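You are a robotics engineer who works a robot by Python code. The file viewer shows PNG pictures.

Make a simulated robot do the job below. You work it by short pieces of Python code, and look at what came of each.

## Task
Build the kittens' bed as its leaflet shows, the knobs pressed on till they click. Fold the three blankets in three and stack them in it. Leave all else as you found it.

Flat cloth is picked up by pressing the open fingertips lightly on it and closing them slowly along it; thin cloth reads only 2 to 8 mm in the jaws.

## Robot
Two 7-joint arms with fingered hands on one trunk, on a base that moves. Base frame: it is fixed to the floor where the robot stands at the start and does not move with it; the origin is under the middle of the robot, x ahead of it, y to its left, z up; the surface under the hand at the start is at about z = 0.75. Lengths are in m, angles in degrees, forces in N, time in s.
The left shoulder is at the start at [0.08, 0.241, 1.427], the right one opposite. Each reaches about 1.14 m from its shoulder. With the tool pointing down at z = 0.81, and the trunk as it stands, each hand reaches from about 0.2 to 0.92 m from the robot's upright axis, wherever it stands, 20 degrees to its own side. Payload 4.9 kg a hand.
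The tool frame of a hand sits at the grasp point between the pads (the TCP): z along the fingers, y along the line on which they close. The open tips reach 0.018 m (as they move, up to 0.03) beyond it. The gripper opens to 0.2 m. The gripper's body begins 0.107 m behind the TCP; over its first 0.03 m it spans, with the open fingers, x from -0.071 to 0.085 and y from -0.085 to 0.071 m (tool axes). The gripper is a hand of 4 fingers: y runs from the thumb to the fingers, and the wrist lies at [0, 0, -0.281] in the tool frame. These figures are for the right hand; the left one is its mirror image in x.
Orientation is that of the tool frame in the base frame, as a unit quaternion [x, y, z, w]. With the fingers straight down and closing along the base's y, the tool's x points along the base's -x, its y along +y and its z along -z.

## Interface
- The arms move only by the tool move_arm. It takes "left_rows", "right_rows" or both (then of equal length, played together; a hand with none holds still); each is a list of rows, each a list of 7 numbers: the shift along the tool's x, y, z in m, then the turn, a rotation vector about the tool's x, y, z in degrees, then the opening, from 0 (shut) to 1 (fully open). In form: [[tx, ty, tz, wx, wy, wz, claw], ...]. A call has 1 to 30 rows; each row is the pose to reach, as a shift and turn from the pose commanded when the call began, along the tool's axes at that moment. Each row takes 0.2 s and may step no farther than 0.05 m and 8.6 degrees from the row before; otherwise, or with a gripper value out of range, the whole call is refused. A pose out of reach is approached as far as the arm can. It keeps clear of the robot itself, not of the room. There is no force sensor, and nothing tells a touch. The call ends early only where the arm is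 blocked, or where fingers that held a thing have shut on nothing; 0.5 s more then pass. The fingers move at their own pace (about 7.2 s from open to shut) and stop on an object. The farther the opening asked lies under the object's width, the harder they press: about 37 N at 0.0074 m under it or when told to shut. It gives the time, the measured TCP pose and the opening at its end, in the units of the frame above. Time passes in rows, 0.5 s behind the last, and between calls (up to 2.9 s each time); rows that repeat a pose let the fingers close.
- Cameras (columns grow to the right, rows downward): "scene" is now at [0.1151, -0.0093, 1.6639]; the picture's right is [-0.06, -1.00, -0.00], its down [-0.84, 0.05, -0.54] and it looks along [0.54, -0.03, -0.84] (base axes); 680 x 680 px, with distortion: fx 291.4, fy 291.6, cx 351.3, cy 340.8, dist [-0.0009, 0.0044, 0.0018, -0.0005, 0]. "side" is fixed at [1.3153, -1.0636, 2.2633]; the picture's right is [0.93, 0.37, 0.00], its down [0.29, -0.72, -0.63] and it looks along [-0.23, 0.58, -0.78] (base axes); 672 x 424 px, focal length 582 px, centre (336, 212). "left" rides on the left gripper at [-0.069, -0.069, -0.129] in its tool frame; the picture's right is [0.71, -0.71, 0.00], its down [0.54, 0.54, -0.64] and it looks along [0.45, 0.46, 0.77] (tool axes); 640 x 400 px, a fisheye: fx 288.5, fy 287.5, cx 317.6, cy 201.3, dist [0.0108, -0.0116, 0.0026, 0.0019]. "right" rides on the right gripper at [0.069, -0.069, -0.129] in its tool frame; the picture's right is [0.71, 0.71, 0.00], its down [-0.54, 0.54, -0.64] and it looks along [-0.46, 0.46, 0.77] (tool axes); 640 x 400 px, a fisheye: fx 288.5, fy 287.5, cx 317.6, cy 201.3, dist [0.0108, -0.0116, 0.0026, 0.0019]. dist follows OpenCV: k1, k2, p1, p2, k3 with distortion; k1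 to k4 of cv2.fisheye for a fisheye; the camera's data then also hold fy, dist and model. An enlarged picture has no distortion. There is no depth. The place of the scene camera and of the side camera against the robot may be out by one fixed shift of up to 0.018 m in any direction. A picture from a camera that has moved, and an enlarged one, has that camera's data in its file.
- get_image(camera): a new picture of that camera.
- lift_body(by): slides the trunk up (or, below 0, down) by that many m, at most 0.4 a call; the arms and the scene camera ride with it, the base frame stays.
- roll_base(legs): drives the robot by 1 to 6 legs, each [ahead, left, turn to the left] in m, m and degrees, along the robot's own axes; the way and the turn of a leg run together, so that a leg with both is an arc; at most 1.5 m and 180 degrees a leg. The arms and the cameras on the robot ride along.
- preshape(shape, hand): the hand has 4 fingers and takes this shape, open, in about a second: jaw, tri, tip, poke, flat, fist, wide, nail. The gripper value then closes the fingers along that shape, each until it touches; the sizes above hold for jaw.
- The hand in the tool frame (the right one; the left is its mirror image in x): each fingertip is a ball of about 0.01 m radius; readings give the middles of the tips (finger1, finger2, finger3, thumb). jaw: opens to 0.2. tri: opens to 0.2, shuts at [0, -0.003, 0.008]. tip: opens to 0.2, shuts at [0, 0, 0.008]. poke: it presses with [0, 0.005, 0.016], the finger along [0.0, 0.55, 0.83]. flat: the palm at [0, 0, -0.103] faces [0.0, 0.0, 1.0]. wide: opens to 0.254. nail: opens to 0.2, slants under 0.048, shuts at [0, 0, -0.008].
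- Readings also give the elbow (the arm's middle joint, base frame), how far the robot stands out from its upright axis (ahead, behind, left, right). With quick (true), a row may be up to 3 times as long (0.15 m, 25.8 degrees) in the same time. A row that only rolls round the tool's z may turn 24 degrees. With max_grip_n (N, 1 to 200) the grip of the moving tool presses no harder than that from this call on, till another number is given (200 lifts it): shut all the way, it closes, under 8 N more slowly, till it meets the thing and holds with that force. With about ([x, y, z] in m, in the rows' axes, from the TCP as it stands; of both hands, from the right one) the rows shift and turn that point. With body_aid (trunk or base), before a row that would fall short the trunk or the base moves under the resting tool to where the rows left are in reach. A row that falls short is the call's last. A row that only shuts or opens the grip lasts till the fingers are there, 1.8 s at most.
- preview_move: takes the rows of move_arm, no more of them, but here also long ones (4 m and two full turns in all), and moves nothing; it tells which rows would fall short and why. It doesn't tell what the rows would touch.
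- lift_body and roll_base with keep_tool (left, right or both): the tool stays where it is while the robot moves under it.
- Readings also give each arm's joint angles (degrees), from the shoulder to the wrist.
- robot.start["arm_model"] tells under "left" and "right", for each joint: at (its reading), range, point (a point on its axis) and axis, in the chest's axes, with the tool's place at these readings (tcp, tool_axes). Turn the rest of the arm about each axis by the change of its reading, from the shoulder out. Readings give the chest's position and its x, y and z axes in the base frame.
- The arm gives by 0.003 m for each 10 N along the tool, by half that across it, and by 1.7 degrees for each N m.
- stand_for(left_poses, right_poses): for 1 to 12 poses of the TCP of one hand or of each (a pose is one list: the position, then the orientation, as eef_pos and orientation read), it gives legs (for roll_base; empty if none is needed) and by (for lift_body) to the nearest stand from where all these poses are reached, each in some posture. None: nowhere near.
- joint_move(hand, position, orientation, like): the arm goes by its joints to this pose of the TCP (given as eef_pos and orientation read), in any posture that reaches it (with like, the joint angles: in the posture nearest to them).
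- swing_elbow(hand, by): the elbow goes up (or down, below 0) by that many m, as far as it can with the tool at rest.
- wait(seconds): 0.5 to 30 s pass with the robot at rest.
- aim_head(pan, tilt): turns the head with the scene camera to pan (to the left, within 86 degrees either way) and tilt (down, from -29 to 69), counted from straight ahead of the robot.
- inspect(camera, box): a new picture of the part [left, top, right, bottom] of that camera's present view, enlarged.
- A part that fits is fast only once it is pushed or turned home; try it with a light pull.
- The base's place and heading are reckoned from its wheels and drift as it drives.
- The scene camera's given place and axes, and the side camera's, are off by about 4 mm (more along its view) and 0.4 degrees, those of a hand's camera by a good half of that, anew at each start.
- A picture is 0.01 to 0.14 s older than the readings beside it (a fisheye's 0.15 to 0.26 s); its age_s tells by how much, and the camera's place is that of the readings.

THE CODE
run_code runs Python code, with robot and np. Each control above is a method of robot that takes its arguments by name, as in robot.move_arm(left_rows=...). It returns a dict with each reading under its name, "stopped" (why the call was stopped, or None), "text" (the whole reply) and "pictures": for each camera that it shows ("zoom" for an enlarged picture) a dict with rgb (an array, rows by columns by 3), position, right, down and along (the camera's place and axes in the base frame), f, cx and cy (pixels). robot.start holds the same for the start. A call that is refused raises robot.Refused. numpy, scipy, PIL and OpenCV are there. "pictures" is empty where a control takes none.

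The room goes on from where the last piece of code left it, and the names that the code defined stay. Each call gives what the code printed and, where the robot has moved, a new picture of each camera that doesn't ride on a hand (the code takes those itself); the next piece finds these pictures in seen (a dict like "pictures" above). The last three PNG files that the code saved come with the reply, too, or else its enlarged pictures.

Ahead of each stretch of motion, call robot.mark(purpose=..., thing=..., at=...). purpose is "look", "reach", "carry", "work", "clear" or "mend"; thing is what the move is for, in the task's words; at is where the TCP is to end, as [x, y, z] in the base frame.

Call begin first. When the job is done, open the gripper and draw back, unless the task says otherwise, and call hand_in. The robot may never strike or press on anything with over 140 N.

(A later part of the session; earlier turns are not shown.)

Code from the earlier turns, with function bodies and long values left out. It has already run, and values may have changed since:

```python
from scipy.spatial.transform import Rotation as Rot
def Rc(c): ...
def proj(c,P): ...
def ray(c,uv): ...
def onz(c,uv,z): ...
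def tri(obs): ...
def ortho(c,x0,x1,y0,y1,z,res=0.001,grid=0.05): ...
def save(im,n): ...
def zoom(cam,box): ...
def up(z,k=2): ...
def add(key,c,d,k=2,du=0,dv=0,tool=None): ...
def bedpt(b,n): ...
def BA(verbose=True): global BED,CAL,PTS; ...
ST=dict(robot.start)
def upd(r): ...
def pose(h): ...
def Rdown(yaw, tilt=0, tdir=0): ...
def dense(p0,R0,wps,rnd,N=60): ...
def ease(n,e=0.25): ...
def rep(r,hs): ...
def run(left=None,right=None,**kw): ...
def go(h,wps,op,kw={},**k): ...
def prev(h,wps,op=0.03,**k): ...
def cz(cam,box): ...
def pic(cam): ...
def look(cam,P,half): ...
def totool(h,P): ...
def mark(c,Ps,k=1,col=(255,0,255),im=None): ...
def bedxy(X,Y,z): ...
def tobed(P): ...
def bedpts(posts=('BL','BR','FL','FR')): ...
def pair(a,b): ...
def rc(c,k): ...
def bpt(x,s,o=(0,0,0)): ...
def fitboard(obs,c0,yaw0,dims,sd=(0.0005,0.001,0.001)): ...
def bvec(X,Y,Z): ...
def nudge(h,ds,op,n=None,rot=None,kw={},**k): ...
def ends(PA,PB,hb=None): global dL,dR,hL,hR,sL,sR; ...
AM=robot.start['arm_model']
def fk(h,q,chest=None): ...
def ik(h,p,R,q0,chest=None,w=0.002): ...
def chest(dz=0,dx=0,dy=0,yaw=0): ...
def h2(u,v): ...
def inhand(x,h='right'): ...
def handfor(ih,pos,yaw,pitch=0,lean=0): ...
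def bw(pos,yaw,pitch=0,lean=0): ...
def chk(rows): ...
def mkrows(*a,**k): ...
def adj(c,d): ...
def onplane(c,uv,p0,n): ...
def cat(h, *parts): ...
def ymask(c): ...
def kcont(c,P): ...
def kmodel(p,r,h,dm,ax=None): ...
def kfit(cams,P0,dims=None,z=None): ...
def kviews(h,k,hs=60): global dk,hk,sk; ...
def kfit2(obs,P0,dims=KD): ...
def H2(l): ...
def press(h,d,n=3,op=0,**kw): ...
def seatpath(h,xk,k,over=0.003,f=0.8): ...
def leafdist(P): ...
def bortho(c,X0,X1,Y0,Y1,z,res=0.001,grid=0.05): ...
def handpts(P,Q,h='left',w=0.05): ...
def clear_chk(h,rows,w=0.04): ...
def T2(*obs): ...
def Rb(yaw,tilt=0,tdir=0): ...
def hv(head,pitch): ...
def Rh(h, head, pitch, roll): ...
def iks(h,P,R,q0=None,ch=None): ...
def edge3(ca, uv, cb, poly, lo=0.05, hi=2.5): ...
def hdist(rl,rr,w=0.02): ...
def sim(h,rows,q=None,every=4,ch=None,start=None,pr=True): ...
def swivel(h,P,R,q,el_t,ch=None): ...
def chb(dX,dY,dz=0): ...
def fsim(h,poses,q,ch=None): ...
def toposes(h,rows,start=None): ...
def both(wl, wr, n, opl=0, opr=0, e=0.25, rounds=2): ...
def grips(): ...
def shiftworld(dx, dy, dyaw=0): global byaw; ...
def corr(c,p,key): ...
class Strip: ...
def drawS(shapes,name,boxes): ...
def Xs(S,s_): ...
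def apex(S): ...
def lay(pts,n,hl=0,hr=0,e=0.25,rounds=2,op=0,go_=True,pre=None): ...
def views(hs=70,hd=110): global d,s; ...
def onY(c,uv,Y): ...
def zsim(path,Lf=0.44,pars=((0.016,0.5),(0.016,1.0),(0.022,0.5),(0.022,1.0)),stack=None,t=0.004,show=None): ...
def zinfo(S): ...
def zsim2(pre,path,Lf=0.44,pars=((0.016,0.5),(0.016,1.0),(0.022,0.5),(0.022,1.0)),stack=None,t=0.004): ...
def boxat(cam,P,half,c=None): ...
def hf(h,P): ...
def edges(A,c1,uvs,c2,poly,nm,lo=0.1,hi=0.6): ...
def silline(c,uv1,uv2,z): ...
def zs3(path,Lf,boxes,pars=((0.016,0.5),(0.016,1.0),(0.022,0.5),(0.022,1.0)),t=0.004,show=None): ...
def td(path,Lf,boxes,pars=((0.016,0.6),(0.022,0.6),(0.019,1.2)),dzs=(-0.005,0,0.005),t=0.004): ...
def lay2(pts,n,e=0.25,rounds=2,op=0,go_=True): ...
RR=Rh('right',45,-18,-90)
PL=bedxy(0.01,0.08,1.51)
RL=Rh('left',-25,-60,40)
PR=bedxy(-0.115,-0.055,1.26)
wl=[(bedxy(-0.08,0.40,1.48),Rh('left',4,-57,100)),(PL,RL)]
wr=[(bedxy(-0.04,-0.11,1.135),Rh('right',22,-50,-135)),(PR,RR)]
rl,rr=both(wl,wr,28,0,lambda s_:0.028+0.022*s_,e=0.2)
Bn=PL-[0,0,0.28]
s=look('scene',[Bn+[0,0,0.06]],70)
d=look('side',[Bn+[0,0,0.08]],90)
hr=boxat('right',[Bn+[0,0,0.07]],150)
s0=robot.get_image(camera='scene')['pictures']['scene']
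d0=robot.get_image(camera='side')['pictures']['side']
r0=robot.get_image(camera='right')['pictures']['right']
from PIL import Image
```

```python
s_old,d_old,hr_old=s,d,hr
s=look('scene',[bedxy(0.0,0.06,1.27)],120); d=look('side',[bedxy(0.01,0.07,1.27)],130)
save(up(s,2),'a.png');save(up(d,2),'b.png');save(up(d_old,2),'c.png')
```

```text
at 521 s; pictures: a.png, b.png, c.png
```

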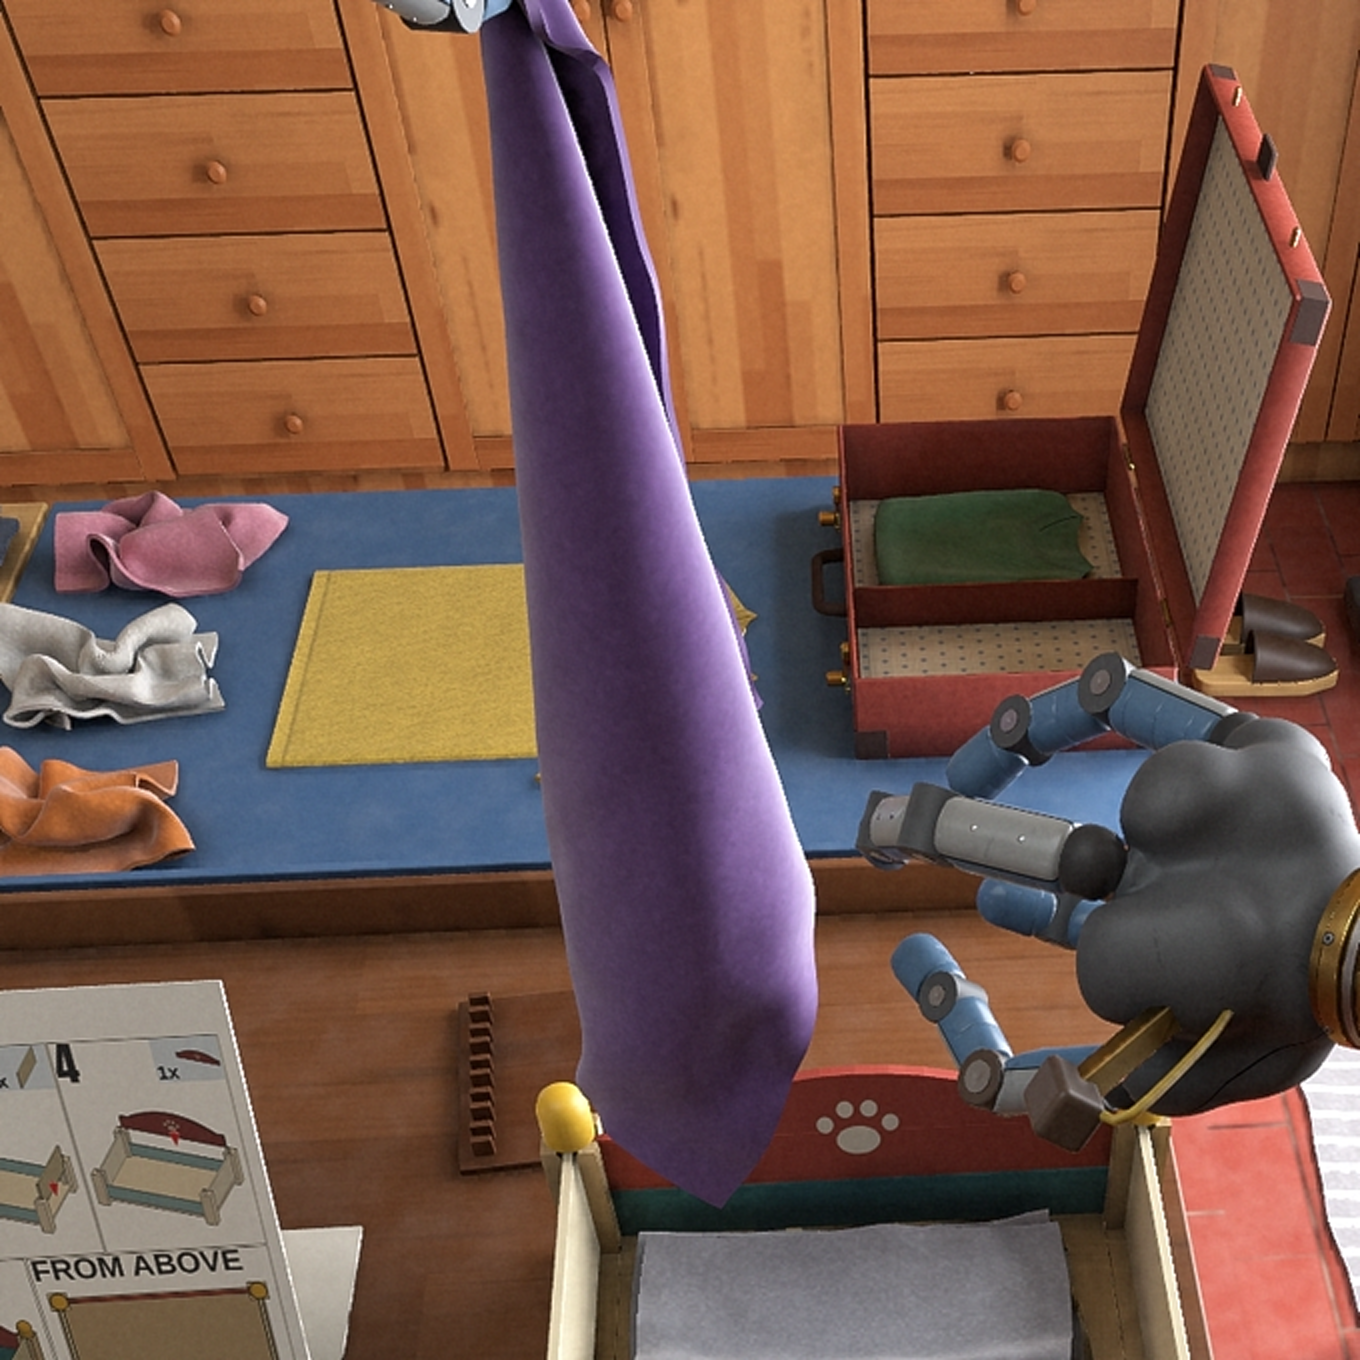

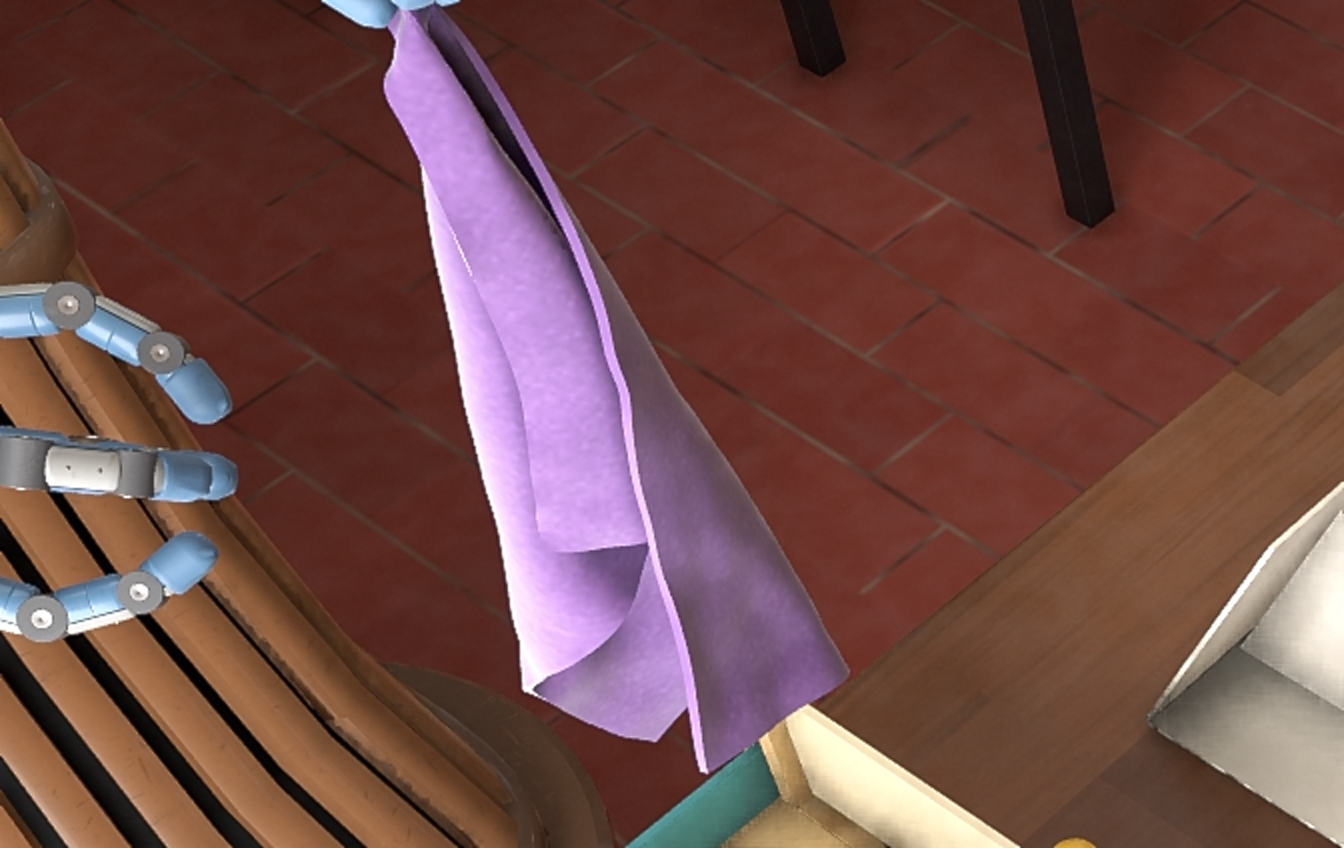

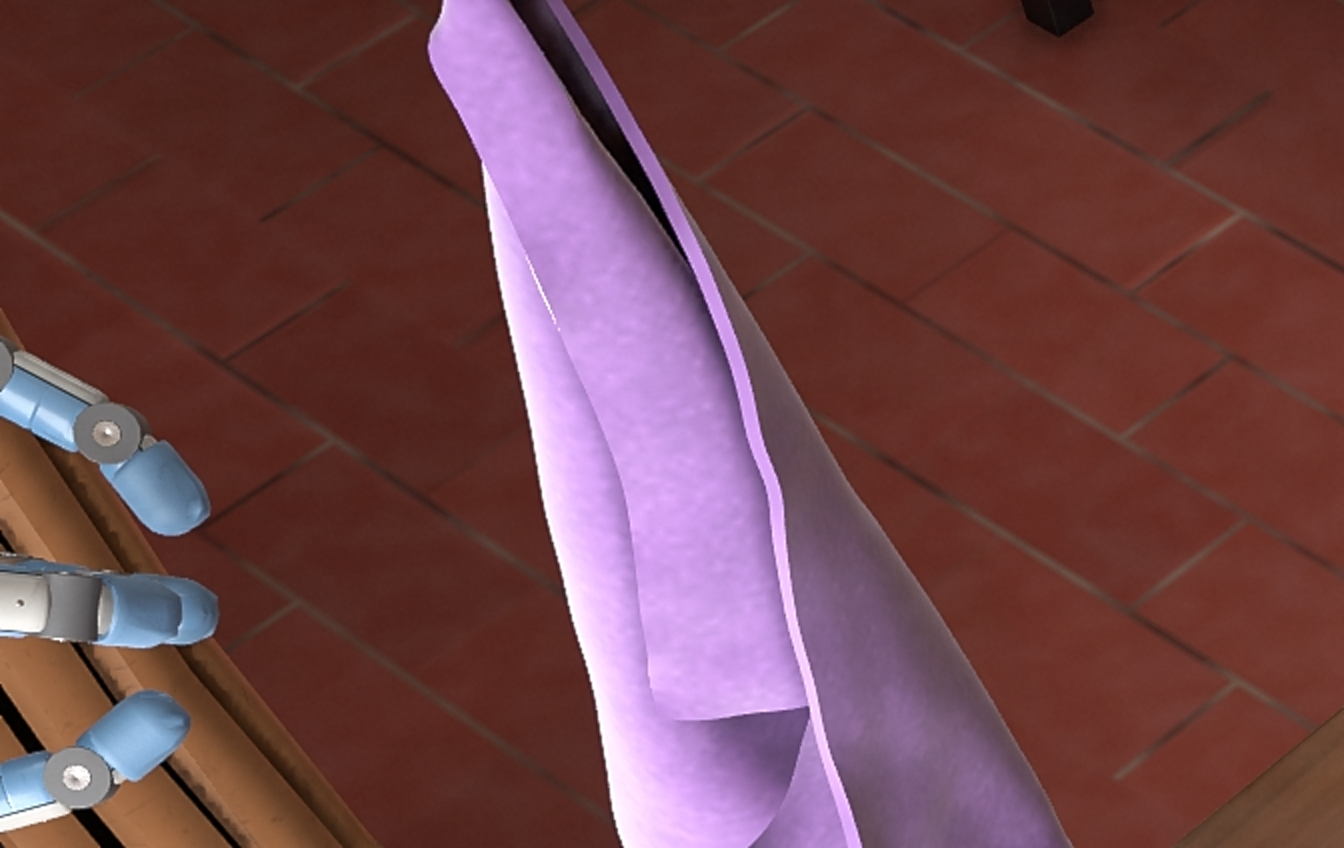

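```python
C_=T2((s,(720,1205)),(d,(657,740)))
B_=T2((s,(760,712)),(d,(543,553)))
F1=edge3(d,(527,692),s,[(790,800),(815,900),(818,1010),(800,1070)],0.5,2.5)
F2=edge3(d,(848,675),s,[(555,860),(580,1030),(578,1080),(600,1135)],0.5,2.5)
A_=pose('left')[0]
o,v=ray(d,h2(705,772))
for t in np.arange(1.50,1.66,0.015):
    P=o+t*v;print(round(t,3),tobed(P)[0].round(3),np.linalg.norm(P-A_).round(3),(proj(s,P)[0]*2).round(), np.linalg.norm(P-F2).round(3), (np.linalg.norm(P-F2)+np.linalg.norm(F2-C_)).round(3))
print(np.linalg.norm(C_-A_),np.linalg.norm(B_-A_))
print({k:v for k,v in ST.items() if 'chest' in k or 'body' in k or 'trunk' in k})
print(robot.start['text'][:3000])
```

```text
[[-0.0431  0.0741  0.9955]] [array([-0., -0.]), array([-0., -1.])]
[[0.0322 0.029  1.2332]] [array([2., 0.]), array([ 2., -2.])]
[-0.023  0.014  1.107] 0.1
[0.042 0.147 1.041] 0.2
1.5 [0.115 0.021 1.141] 0.387 [794. 784.] 0.176 0.297
1.515 [0.106 0.025 1.13 ] 0.395 [788. 814.] 0.164 0.285
1.53 [0.096 0.029 1.119] 0.403 [782. 843.] 0.151 0.272
1.545 [0.087 0.033 1.108] 0.411 [776. 873.] 0.139 0.26
1.56 [0.078 0.037 1.096] 0.42 [771. 902.] 0.128 0.249
1.575 [0.069 0.042 1.085] 0.429 [765. 931.] 0.117 0.238
1.59 [0.06  0.046 1.074] 0.439 [759. 959.] 0.108 0.229
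1.605 [0.05  0.05  1.063] 0.449 [753. 988.] 0.1 0.221
1.62 [0.041 0.054 1.052] 0.459 [ 748. 1016.] 0.094 0.215
1.635 [0.032 0.058 1.041] 0.469 [ 742. 1043.] 0.09 0.21
1.65 [0.023 0.062 1.03 ] 0.48 [ 736. 1071.] 0.088 0.209
0.5162879041775044 0.281689208170991
{'trunk travel left (down, up)': [-0.463, 0.377], 'chest position': [-0.3194, -0.2002, 1.4449], 'chest axes': [[0.965, -0.2622, -0.0044], [0.2622, 0.965, 0.0004], [0.0041, -0.0015, 1.0]]}
t: 0.0
left_eef_pos: [0.376, 0.1542, 1.0285]
left_orientation: [0.0, 1.0, 0.0, -0.001]
left_gripper_width: 0.1999
left_shape: jaw
left_fingertips: [[-0.1105, 0.0001, 0.0091], [0.0, 0.1097, 0.0075], [0.1098, 0.0003, 0.0075], [0.0004, -0.11, 0.0085]]
left_joint angles: [86.9, -53.2, -79.8, 147.0, -60.4, -115.2, 39.6]
left_elbow: [0.101, -0.114, 1.153]
right_eef_pos: [0.6669, -0.4437, 1.0185]
right_orientation: [0.0, 1.0, 0.0, -0.001]
right_gripper_width: 0.1999
right_shape: jaw
right_fingertips: [[0.1094, 0.0002, 0.0074], [-0.0001, 0.1094, 0.0073], [-0.109, -0.0005, 0.0075], [0.0006, -0.1108, 0.0084]]
right_joint angles: [66.3, 67.7, -84.6, 97.7, 68.3, -97.9, -61.2]
right_elbow: [0.284, -0.605, 1.261]
trunk travel left (down, up): [-0.445, 0.395]
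robot x, y, heading: [-0.0015, -0.0029, -0.1]
stands out: [0.79, 0.3, 0.33, 0.7]
chest position: [0.0045, -0.0039, 1.4266]
chest axes: [[1.0, -0.0001, -0.0032], [0.0001, 1.0, 0.0027], [0.0032, -0.0027, 1.0]]
head pan, tilt: [-3.4, 57.4]
at 521 s; pictures: none, as the robot has not moved
```

```python
def Rf(h,f,cam):
    a=np.array(f,float);a/=np.linalg.norm(a);cd=np.array(cam,float);cd-=a*(a@cd);cd/=np.linalg.norm(cd)
    t=np.array([1,-1,0])/2**.5 if h=='right' else np.array([-1,-1,0])/2**.5
    z=np.array([0,0,1.]); A=np.stack([t,np.cross(z,t),z],1); B=np.stack([cd,np.cross(a,cd),a],1); return Rot.from_matrix(B@A.T)
print(AM['right']['range'])
dd=pic('side')
for X,Y,z in [(-0.06,0.10,1.69),(-0.08,0.12,1.69),(-0.1,0.14,1.69)]:
  for hd,pt in[(-45,-45),(-45,-55),(-55,-45)]:
    print('L',X,Y,z,hd,pt,end=' ');iks('left',bedxy(X,Y,z),Rh('left',hd,pt,40))
  Dp=bedxy(X+0.045,Y-0.06,z-0.42);print('D side px',proj(dd,Dp).round(), 'A',proj(dd,bedxy(X,Y,z)).round())
  for hd in(90,75):
    for rl in(90,-90):
      print(' R',hd,rl,end=' ');iks('right',Dp,Rh('right',hd,65,rl))
```

```text
[[-107.0, 107.0], [-66.0, 124.0], [-147.0, 147.0], [2.0, 147.0], [-164.0, 164.0], [-115.0, 115.0], [-172.0, 172.0]]
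L -0.06 0.1 1.69 -45 -45 [ 43. 109. -48.  91. 102. -86. 110.] 0.0 el [-0.37  0.5   1.62] wr [-0.2   0.24  1.89]
L -0.06 0.1 1.69 -45 -55 [ 38. 114. -51.  82. 105. -95. 107.] 0.0 el [-0.36  0.46  1.65] wr [-0.18  0.21  1.92]
L -0.06 0.1 1.69 -55 -45 [ 41. 106. -46.  86. 106. -88.  98.] 0.0 el [-0.36  0.5   1.59] wr [-0.17  0.27  1.89]
D side px [[ 91. 151.]] A [[ 29. -35.]]
 R 90 90 [   6.   74. -134.   48.  -91. -115.   82.] 0.0 el [-0.27 -0.25  1.29] wr [-0.01 -0.08  1.02]
 R 90 -90 [ 14.  51. -79.  48.  33.  92.  94.] 0.0 el [-0.34 -0.29  1.17] wr [-0.01 -0.09  1.02]
 R 75 90 [   7.   77. -139.   57.  -84. -115.   64.] 0.0 el [-0.26 -0.27  1.31] wr [-0.04 -0.08  1.02]
 R 75 -90 [ 18.  46. -77.  57.  32.  83.  79.] 0.0 el [-0.37 -0.3   1.14] wr [-0.05 -0.08  1.01]
L -0.08 0.12 1.69 -45 -45 [ 46. 108. -46.  94. 103. -87. 110.] 0.0 el [-0.38  0.52  1.61] wr [-0.22  0.26  1.89]
L -0.08 0.12 1.69 -45 -55 [ 42. 113. -49.  85. 106. -96. 108.] 0.0 el [-0.37  0.49  1.64] wr [-0.19  0.24  1.92]
L -0.08 0.12 1.69 -55 -45 [ 43. 105. -44.  89. 107. -89.  99.] 0.0 el [-0.36  0.51  1.59] wr [-0.19  0.28  1.89]
D side px [[ 93. 143.]] A [[ 32. -43.]]
 R 90 90 [   5.   75. -135.   53.  -92. -115.   77.] 0.0 el [-0.27 -0.25  1.3 ] wr [-0.03 -0.05  1.02]
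 R 90 -90 [ 15.  49. -79.  53.  32.  90.  92.] 0.0 el [-0.35 -0.29  1.16] wr [-0.03 -0.07  1.02]
 R 75 90 [   6.   78. -139.   61.  -84. -115.   60.] 0.0 el [-0.26 -0.26  1.32] wr [-0.06 -0.05  1.02]
 R 75 -90 [ 18.  45. -78.  61.  31.  81.  77.] 0.0 el [-0.37 -0.3   1.14] wr [-0.06 -0.05  1.02]
L -0.1 0.14 1.69 -45 -45 [ 48. 107. -43.  96. 104. -88. 111.] 0.0 el [-0.39  0.53  1.6 ] wr [-0.24  0.28  1.89]
L -0.1 0.14 1.69 -45 -55 [ 45. 112. -47.  88. 108. -97. 108.] 0.0 el [-0.39  0.51  1.64] wr [-0.21  0.26  1.92]
L -0.1 0.14 1.69 -55 -45 [ 46. 104. -42.  92. 108. -91. 100.] 0.0 el [-0.38  0.53  1.58] wr [-0.21  0.3   1.89]
D side px [[ 94. 135.]] A [[ 35. -50.]]
 R 90 90 [   5.   76. -136.   57.  -92. -115.   73.] 0.0 el [-0.27 -0.25  1.31] wr [-0.05 -0.04  1.02]
 R 90 -90 [ 15.  48. -80.  57.  31.  87.  89.] 0.0 el [-0.36 -0.29  1.15] wr [-0.05 -0.04  1.02]
 R 75 90 [   5.   78. -138.   64.  -86. -114.   56.] 0.0 el [-0.26 -0.25  1.32] wr [-0.08 -0.03  1.02]
 R 75 -90 [ 19.  43. -78.  65.  31.  79.  74.] 0.0 el [-0.39 -0.3   1.12] wr [-0.08 -0.04  1.02]
at 521 s; pictures: none, as the robot has not moved
```

```python
Lp=(bedxy(-0.07,0.11,1.73),Rh('left',-47,-52,40))
Rp=(bedxy(-0.03,-0.035,1.245),Rh('right',85,58,90))
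iks('left',*Lp)
qg=iks('right',*Rp,q0=[18,46,-77,57,32,83,-90])
q0=np.array(ST['right_joint angles'])
for t in np.linspace(0,1,9):
    P,R,pts=fk('right',q0+(qg-q0)*t)[:3]
    Rm=R.as_matrix() if hasattr(R,'as_matrix') else R
    f=tobed(P+Rm[:,2])[0]-tobed(P)[0]
    print(round(t,2),tobed(P)[0].round(3),'head',np.degrees(np.arctan2(f[1],f[0])).round(),'pitch',np.degrees(np.arcsin(f[2])).round(),'wr',tobed(pts[5])[0].round(2),'el',tobed(pts[3])[0].round(2))
```

```text
[ 39. 115. -48.  79. 107. -95. 104.] 0.0 el [-0.37  0.47  1.66] wr [-0.18  0.24  1.95]
[ 30.  47. -84.  60.  25.  85. -86.] 0.0 el [-0.39 -0.37  1.14] wr [-0.05 -0.18  1.  ]
0.0 [-0.118 -0.05   1.262] head 45.0 pitch -18.0 wr [-0.31 -0.24  1.35] el [-0.52 -0.56  1.18]
0.12 [-0.061 -0.026  1.284] head 47.0 pitch -6.0 wr [-0.25 -0.23  1.32] el [-0.49 -0.54  1.17]
0.25 [-0.015 -0.012  1.302] head 48.0 pitch 5.0 wr [-0.2  -0.22  1.28] el [-0.47 -0.52  1.17]
0.38 [ 0.018 -0.005  1.313] head 49.0 pitch 16.0 wr [-0.16 -0.21  1.24] el [-0.45 -0.49  1.17]
0.5 [ 0.036 -0.003  1.315] head 52.0 pitch 26.0 wr [-0.12 -0.2   1.19] el [-0.43 -0.47  1.16]
0.62 [ 0.04  -0.006  1.31 ] head 55.0 pitch 36.0 wr [-0.09 -0.19  1.15] el [-0.42 -0.45  1.16]
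0.75 [ 0.029 -0.011  1.295] head 61.0 pitch 44.0 wr [-0.07 -0.19  1.1 ] el [-0.41 -0.42  1.15]
0.88 [ 0.005 -0.02   1.272] head 70.0 pitch 52.0 wr [-0.05 -0.18  1.05] el [-0.4  -0.4   1.15]
1.0 [-0.031 -0.033  1.242] head 84.0 pitch 58.0 wr [-0.05 -0.18  1.  ] el [-0.39 -0.37  1.14]
at 521 s; pictures: none, as the robot has not moved
```

```python
pr0,Rr0=pose('right');pl0,Rl0=pose('left')
n=26;ts=ease(n,0.25)
from scipy.spatial.transform import Slerp
Rp=(bedxy(-0.035,-0.05,1.25),Rh('right',85,56,90))
qg=iks('right',*Rp,q0=[30,47,-84,60,25,85,-86])
Rq0=fk('right',q0)[1];Rqg=fk('right',qg)[1]
e0=(Rr0*Rq0.inv()).as_rotvec();e1=(Rp[1]*Rqg.inv()).as_rotvec()
PR=[]
for t in ts:
    R=Rot.from_rotvec(e0*(1-t)+e1*t)*fk('right',q0+(qg-q0)*t)[1]
    P=pr0+(Rp[0]-pr0)*t+bvec(0.03,-0.035,0.02)*np.sin(np.pi*t)
    PR.append((P,R))
Q,E=fsim('right',PR,q0);print(E);print(Q[::3].round());print(Q[-1].round())
def rowsof(h,poses,op):
    p0,R0=pose(h);out=[];pv=np.zeros(3)
    for i,(P,R) in enumerate(poses):
        v=(R0.inv()*R).as_rotvec(degrees=True);m=np.linalg.norm(v)
        if m>1e-6 and np.linalg.norm(v*(1-360/m)-pv)<np.linalg.norm(v-pv): v=v*(1-360/m)
        pv=v;o=op((i+1)/len(poses)) if callable(op) else op
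        out.append([round(float(x),5) for x in(*R0.inv().apply(P-p0),*v,o/0.2)])
    return out
rr=rowsof('right',PR,0.055);chk(rr)
rl=mkrows('left',[Lp],0,n=n,e=0.4);chk(rl)
hdist(rl,rr)
Q,E=fsim('left',toposes('left',rl),ST['left_joint angles']);print(E,Q[-1].round())
print(robot.preview_move(left_rows=rl,right_rows=rr)['text'])
```

```text
[ 34.  48. -86.  64.  24.  83. -85.] 0.0 el [-0.39 -0.39  1.15] wr [-0.05 -0.2   1.02]
5.133985103103518e-05
[[  68.   53.  -89.  135.   42.  -45.   64.]
 [  70.   55.  -92.  133.   41.  -36.   55.]
 [  73.   57.  -98.  127.   35.  -15.   40.]
 [  72.   53. -100.  119.   22.    4.   26.]
 [  70.   44.  -96.  108.    8.   21.   10.]
 [  62.   35.  -86.   97.   -2.   38.   -9.]
 [  47.   30.  -70.   84.   -6.   56.  -34.]
 [  34.   32.  -60.   71.   -4.   72.  -57.]
 [  28.   34.  -56.   65.   -3.   79.  -68.]]
[ 27.  34. -55.  64.  -3.  80. -69.]
step 0.01 9.3
step 0.015 1.5
hands gap 0.244 tcp dist 0.311 0.507 0.507
1.010586962608914e-07 [ 40. 116. -49.  79. 108. -94. 104.]
every row is in reach
left fingertips at the last pose, as now bent (base frame): [[0.389, -0.281, 1.736], [0.397, -0.272, 1.73], [0.38, -0.267, 1.72], [0.373, -0.285, 1.728]]
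right fingertips at the last pose, as now bent (base frame): [[0.407, -0.424, 1.242], [0.362, -0.407, 1.242], [0.348, -0.445, 1.269], [0.394, -0.463, 1.27]]
at 521 s; pictures: scene, side
```

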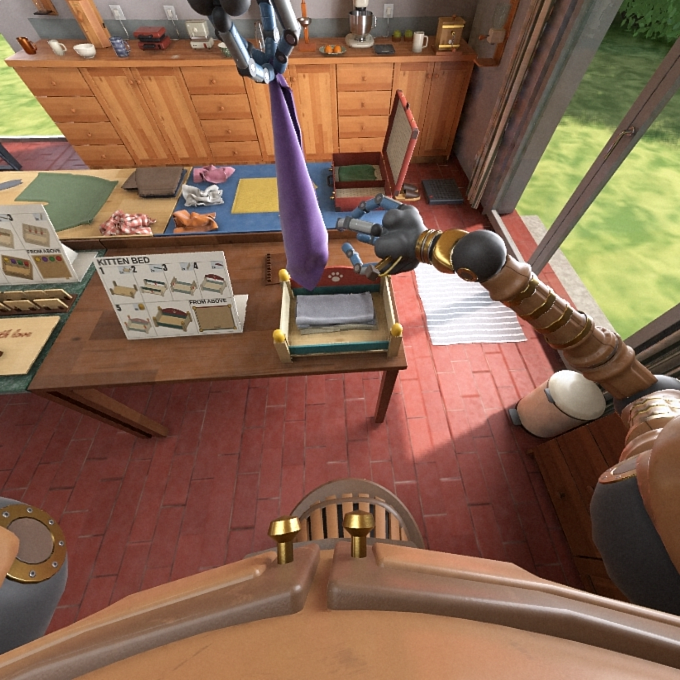

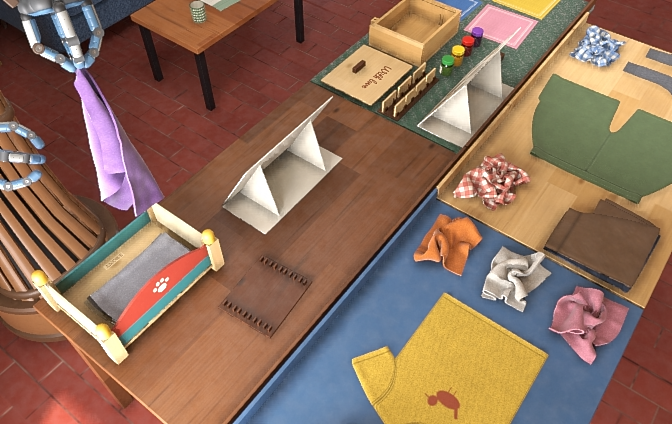

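```python
n=29;ts=ease(n,0.22);PR=[]
for t in ts:
    R=Rot.from_rotvec(e0*(1-t)+e1*t)*fk('right',q0+(qg-q0)*t)[1]
    P=pr0+(Rp[0]-pr0)*t+bvec(0.03,-0.035,0.02)*np.sin(np.pi*t)
    PR.append((P,R))
rr=rowsof('right',PR,0.055);chk(rr)
rl=mkrows('left',[Lp],0,n=n-4,e=0.45);rl+=[rl[-1]]*4
robot.mark(purpose='reach',thing='purple blanket',at=list(map(float,Rp[0])))
r=run(left=rl,right=rr)
s=look('scene',[bedxy(-0.05,0.05,1.33)],90); d=look('side',[bedxy(-0.04,0.05,1.32)],100); hr=pic('right')
save(up(s,2),'a.png');save(up(d,2),'b.png');save(up(hr,2),'c.png')
```

```text
step 0.009 8.0
t 528.1 stopped None
left [ 0.3847 -0.2749  1.7304] yaw -58.32 z [ 0.287 -0.546 -0.787] w 0.0269 J [40.5, 115.6, -47.6, 79.9, 107.6, -94.8, 104.2] el [0.182, 0.153, 1.663]
right [ 0.3763 -0.4382  1.2493] yaw 30.36 z [0.198 0.529 0.825] w 0.0538 J [27.7, 33.3, -55.2, 65.5, -4.3, 78.9, -68.7] el [-0.094, -0.607, 1.084]
at 529 s; pictures: scene, side, a.png, b.png, c.png
```

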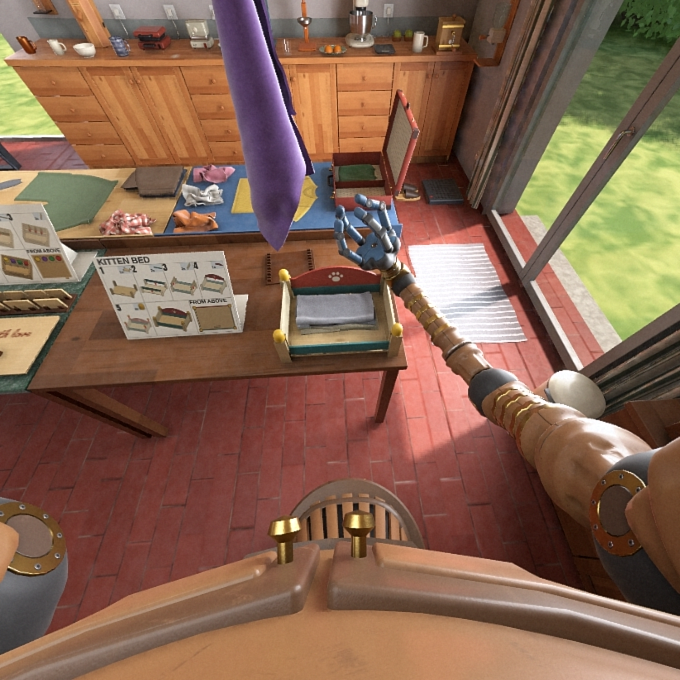

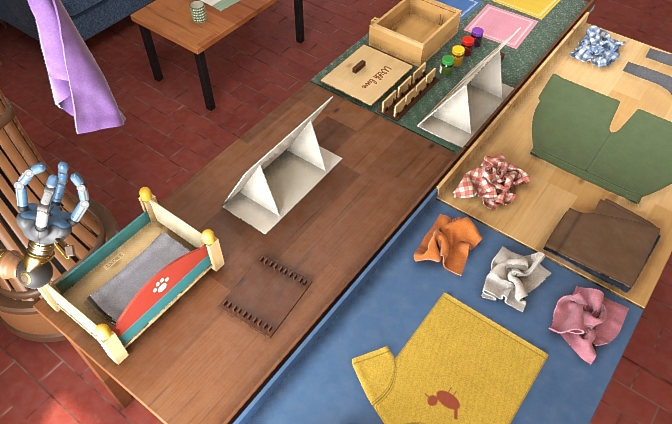

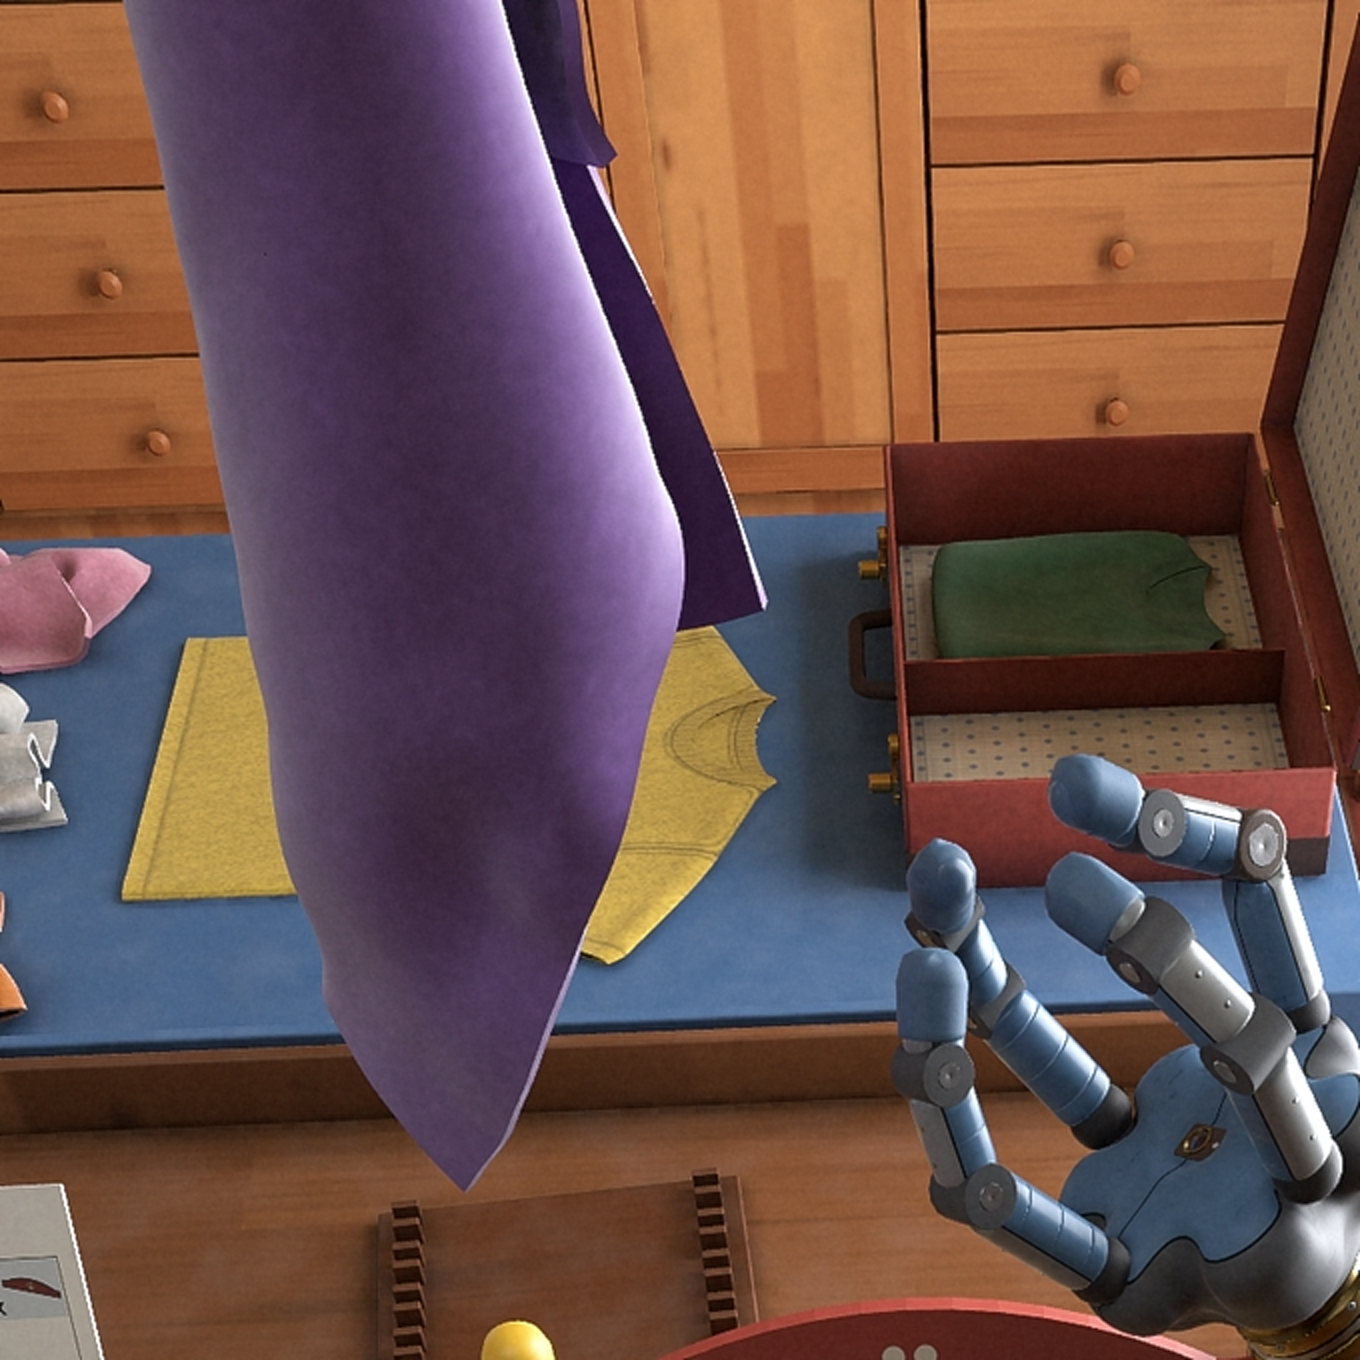

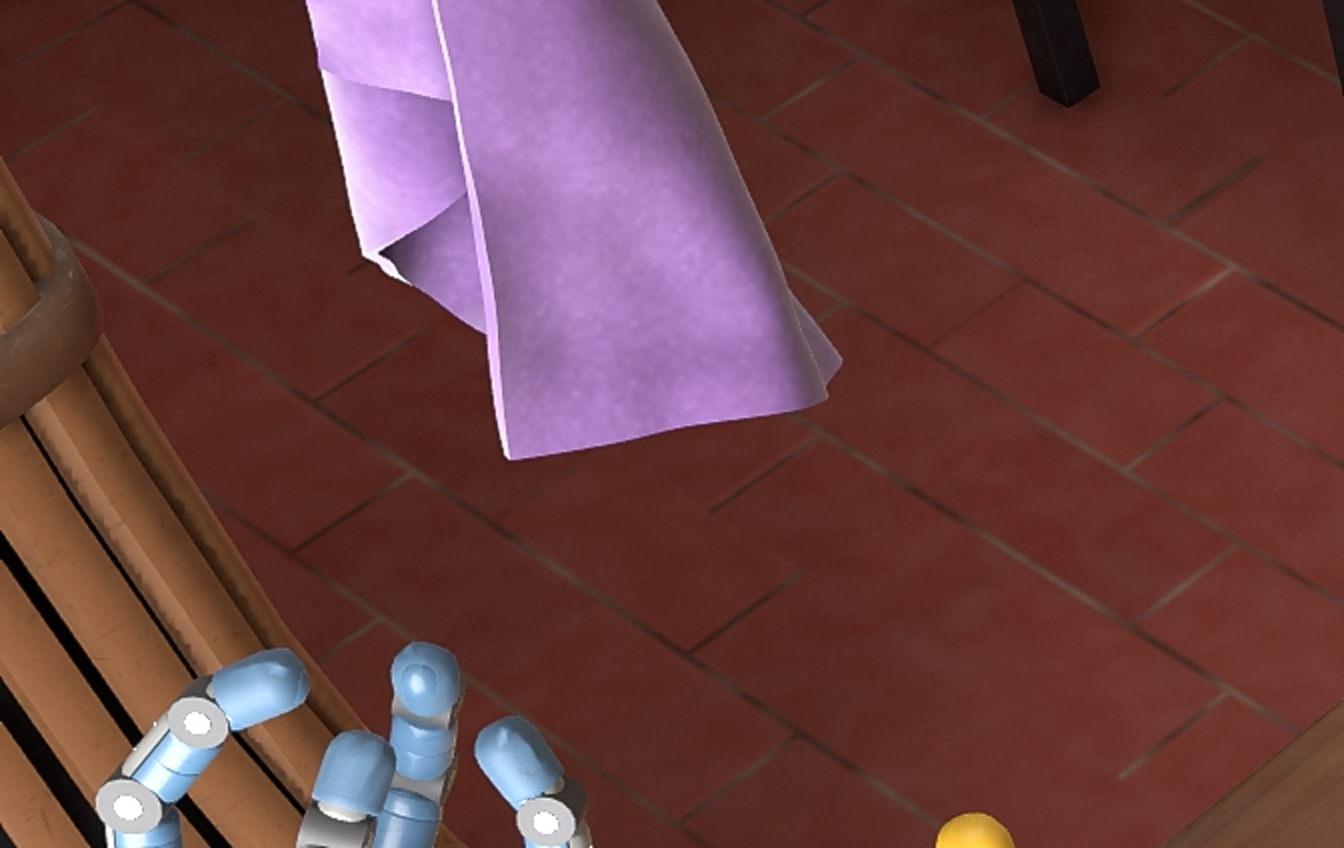

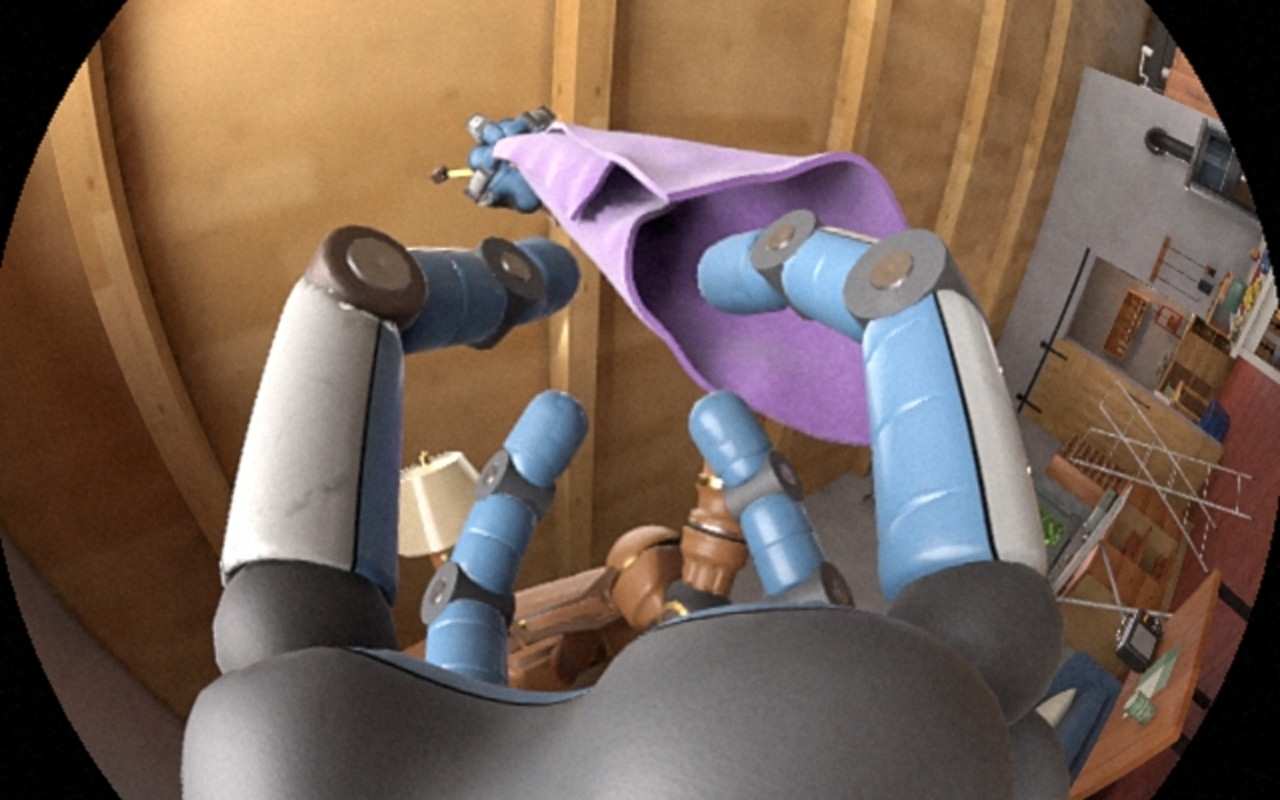

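```python
hz=boxat('right',[bedxy(-0.03,0.06,1.32)],70);save(up(hz,2),'c.png');print(hz['rgb'].shape)
D_=T2((s,(765,608)),(d,(508,459)))
D2=T2((s,(765,608)),(d,(508,459)),(hr,(666,200)))
print('long');Lg=edges(D_,s,[(740,525),(715,445),(680,365),(650,295),(600,180)],d,[(508,459),(497,400),(490,300),(478,220),(462,130),(448,70),(437,0)],'long',0.4,1.0)
print('short');Sh=edges(D_,d,[(560,451),(620,441),(680,428),(750,416)],hr,[(666,203),(700,194),(745,183),(790,174),(825,160),(850,157)],'short',1.2,1.7)
print(hf('right',D_))
```

```text
(640, 640, 3)
[[-0.0207  0.0257  1.3333]] [array([-1., -0.]), array([-0., -1.])]
[[-0.0174  0.0241  1.3352]] [array([  4., -13.]), array([-0.,  2.]), array([6., 4.])]
long
[-0.02   0.03   1.356] 0.5
   long head 81.0 pitch 78.0 0.023
[-0.017  0.035  1.375] 0.4
   long head 69.0 pitch 77.0 0.043
[-0.018  0.042  1.395] 0.6
   long head 80.0 pitch 75.0 0.063
[-0.019  0.047  1.411] 0.7
   long head 85.0 pitch 75.0 0.081
[-0.022  0.055  1.437] 0.7
   long head 93.0 pitch 74.0 0.108
short
[-0.012  0.04   1.331] 0.4
   short head 58.0 pitch -7.0 0.017
[-0.007  0.058  1.325] 0.5
   short head 67.0 pitch -13.0 0.036
[-0.002  0.078  1.319] 0.5
   short head 70.0 pitch -14.0 0.057
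[0.007 0.099 1.314] 0.1
   short head 69.0 pitch -14.0 0.08
[[ 0.1123  0.0072 -0.0154]]
at 529 s; pictures: c.png
```

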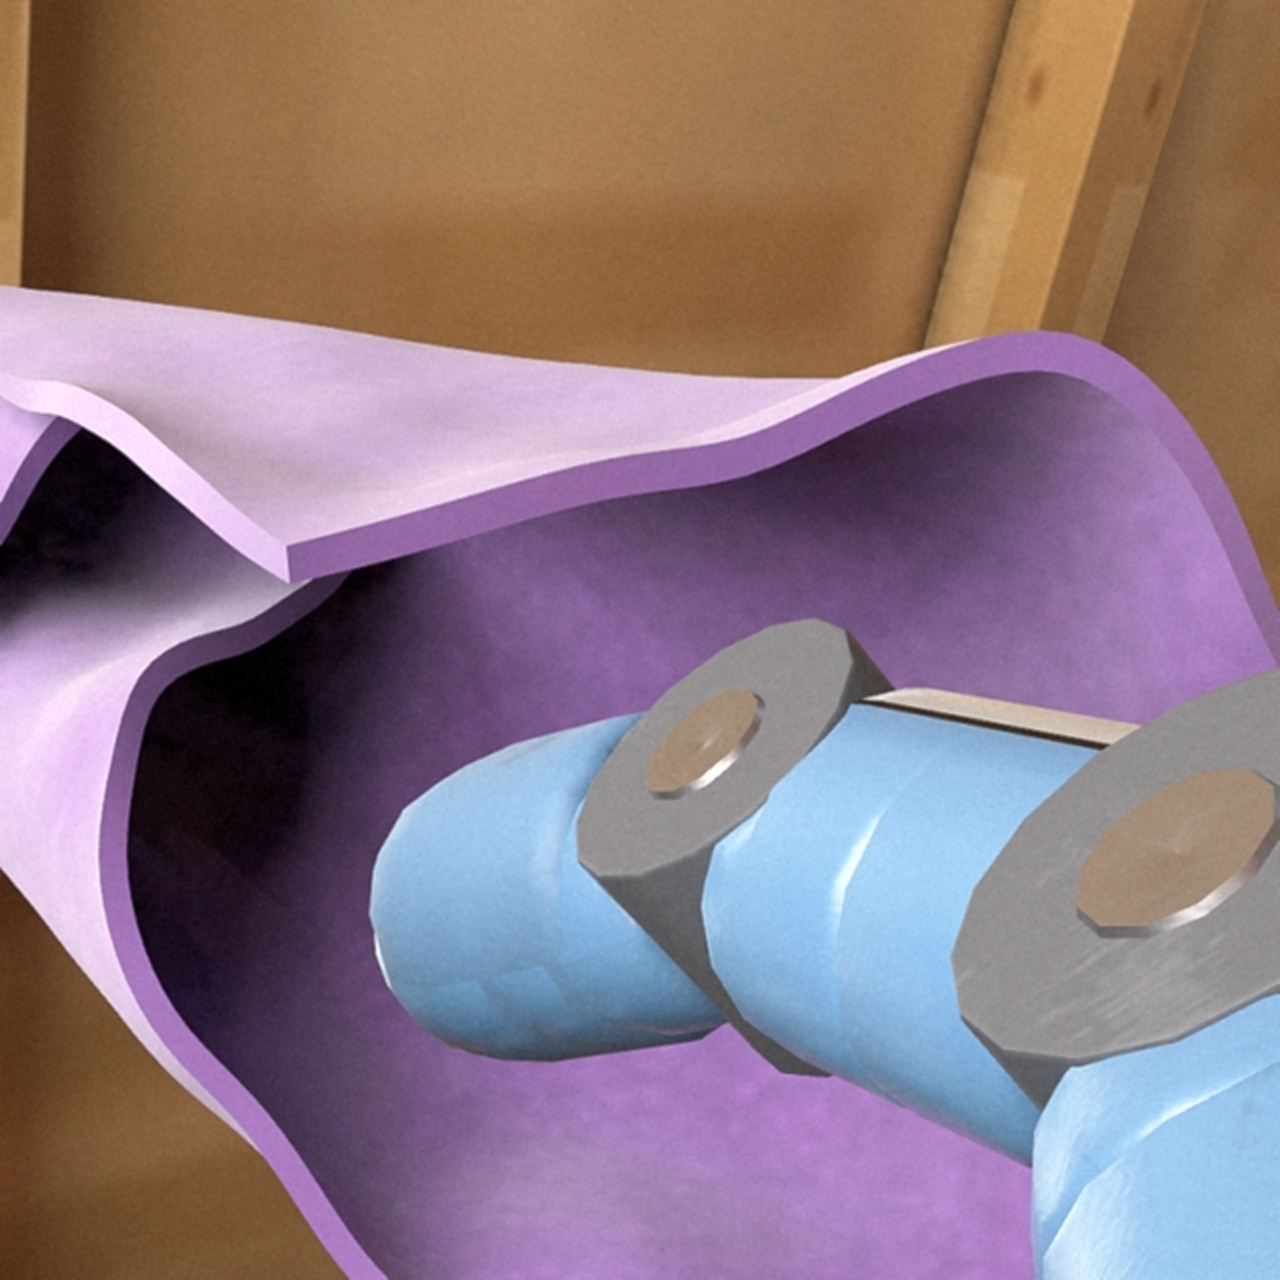

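```python
D3=T2((hz,(288,563)),(d,(508,459)))
p,R=pose('right');tips=p+R.apply(np.array(ST['right_fingertips']))
print((proj(s,tips)*2).round(),(proj(d,tips)*2).round())
inner=[(345,575),(290,612),(230,645),(170,668),(130,720),(115,820),(130,950),(200,1070),(300,1220)]
for uv in [(465,195),(440,215),(410,235),(378,253),(420,293),(470,327)]:
    P=edge3(d,uv,hz,inner,1.2,1.7);print('   off plane',round(float((P-D3)@hv(160,0)),3),'along',round(float((P-D3)@hv(70,0)),3),'up',round(P[2]-D3[2],3))
print('long');Lg=edges(D3,d,[(497,400),(493,350),(490,300),(478,220)],hz,[(288,563),(230,520),(160,455),(100,410),(55,395),(0,390)],'long',1.2,1.7)
print('short');Sh=edges(D3,d,[(560,451),(620,441),(680,428),(750,416)],hz,[(288,545),(400,515),(520,480),(620,452),(730,437),(830,392),(930,355),(1040,332)],'short',1.2,1.7)
```

```text
[[-0.0134  0.025   1.3374]] [array([-19.,  12.]), array([7., 1.])]
[[ 949.  870.]
 [ 946.  969.]
 [1087.  886.]
 [1089.  788.]] [[505. 749.]
 [419. 677.]
 [277. 688.]
 [360. 765.]]
[-0.052  0.063  1.407] 1.2
   off plane 0.049 along 0.023 up 0.069
[-0.055  0.054  1.402] 0.9
   off plane 0.049 along 0.013 up 0.065
[-0.066  0.046  1.394] 0.9
   off plane 0.057 along 0.002 up 0.056
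[-0.098  0.046  1.37 ] 10.4
   off plane 0.086 along -0.009 up 0.032
[-0.056  0.037  1.38 ] 0.9
   off plane 0.044 along -0.004 up 0.043
[-0.037  0.04   1.374] 0.9
   off plane 0.027 along 0.006 up 0.036
long
[-0.004  0.024  1.371] 0.5
   long head -6.0 pitch 74.0 0.035
[-0.006  0.031  1.386] 0.9
   long head 40.0 pitch 79.0 0.05
[-0.009  0.038  1.401] 1.1
   long head 73.0 pitch 78.0 0.065
[-0.015  0.048  1.425] 0.7
   long head 93.0 pitch 75.0 0.09
short
[-0.008  0.038  1.335] 1.3
   short head 67.0 pitch -10.0 0.014
[-0.003  0.056  1.329] 0.4
   short head 71.0 pitch -15.0 0.034
[0.001 0.076 1.322] 1.3
   short head 75.0 pitch -16.0 0.055
[0.008 0.098 1.316] 1.2
   short head 73.0 pitch -16.0 0.079
at 529 s; pictures: none, as the robot has not moved
```

```python
D_=bedxy(-0.0145,0.025,1.337)
G=D_+0.023*hv(71,77)+0.023*hv(71,-14)+0.002*hv(-19,0)
Rg=Rh('right',71,74,90);f=Rg.apply([0,0,1]);Tg=G-0.008*f;Tp=Tg-0.048*f
print(tobed(Tg),tobed(Tp));iks('right',Tg,Rg)
rr=mkrows('right',[(Tp,Rg)],0.048,n=8,e=0.3);chk(rr)
robot.mark(purpose='reach',thing='purple blanket',at=list(map(float,Tg)))
r=run(right=rr)
s=look('scene',[Tg],60); d=look('side',[Tg],70); hz=boxat('right',[Tg],80)
save(up(s,2),'a.png');save(up(d,2),'b.png');save(up(hz,2),'c.png')
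```

```text
[[-0.00437678  0.04825685  1.34615621]] [[-0.00868424  0.03574708  1.30001565]]
[  3.  38. -41.  59.  14.  78. -95.] 0.0 el [-0.39 -0.23  1.11] wr [-0.03 -0.03  1.07]
step 0.018 4.1
t 531.2 stopped None
right [ 0.4242 -0.3636  1.3006] yaw 11.78 z [0.154 0.227 0.962] w 0.0479 J [2.4, 36.9, -40.5, 55.2, 12.5, 83.0, -93.9] el [-0.023, -0.515, 1.106]
at 531 s; pictures: scene, side, a.png, b.png, c.png
```

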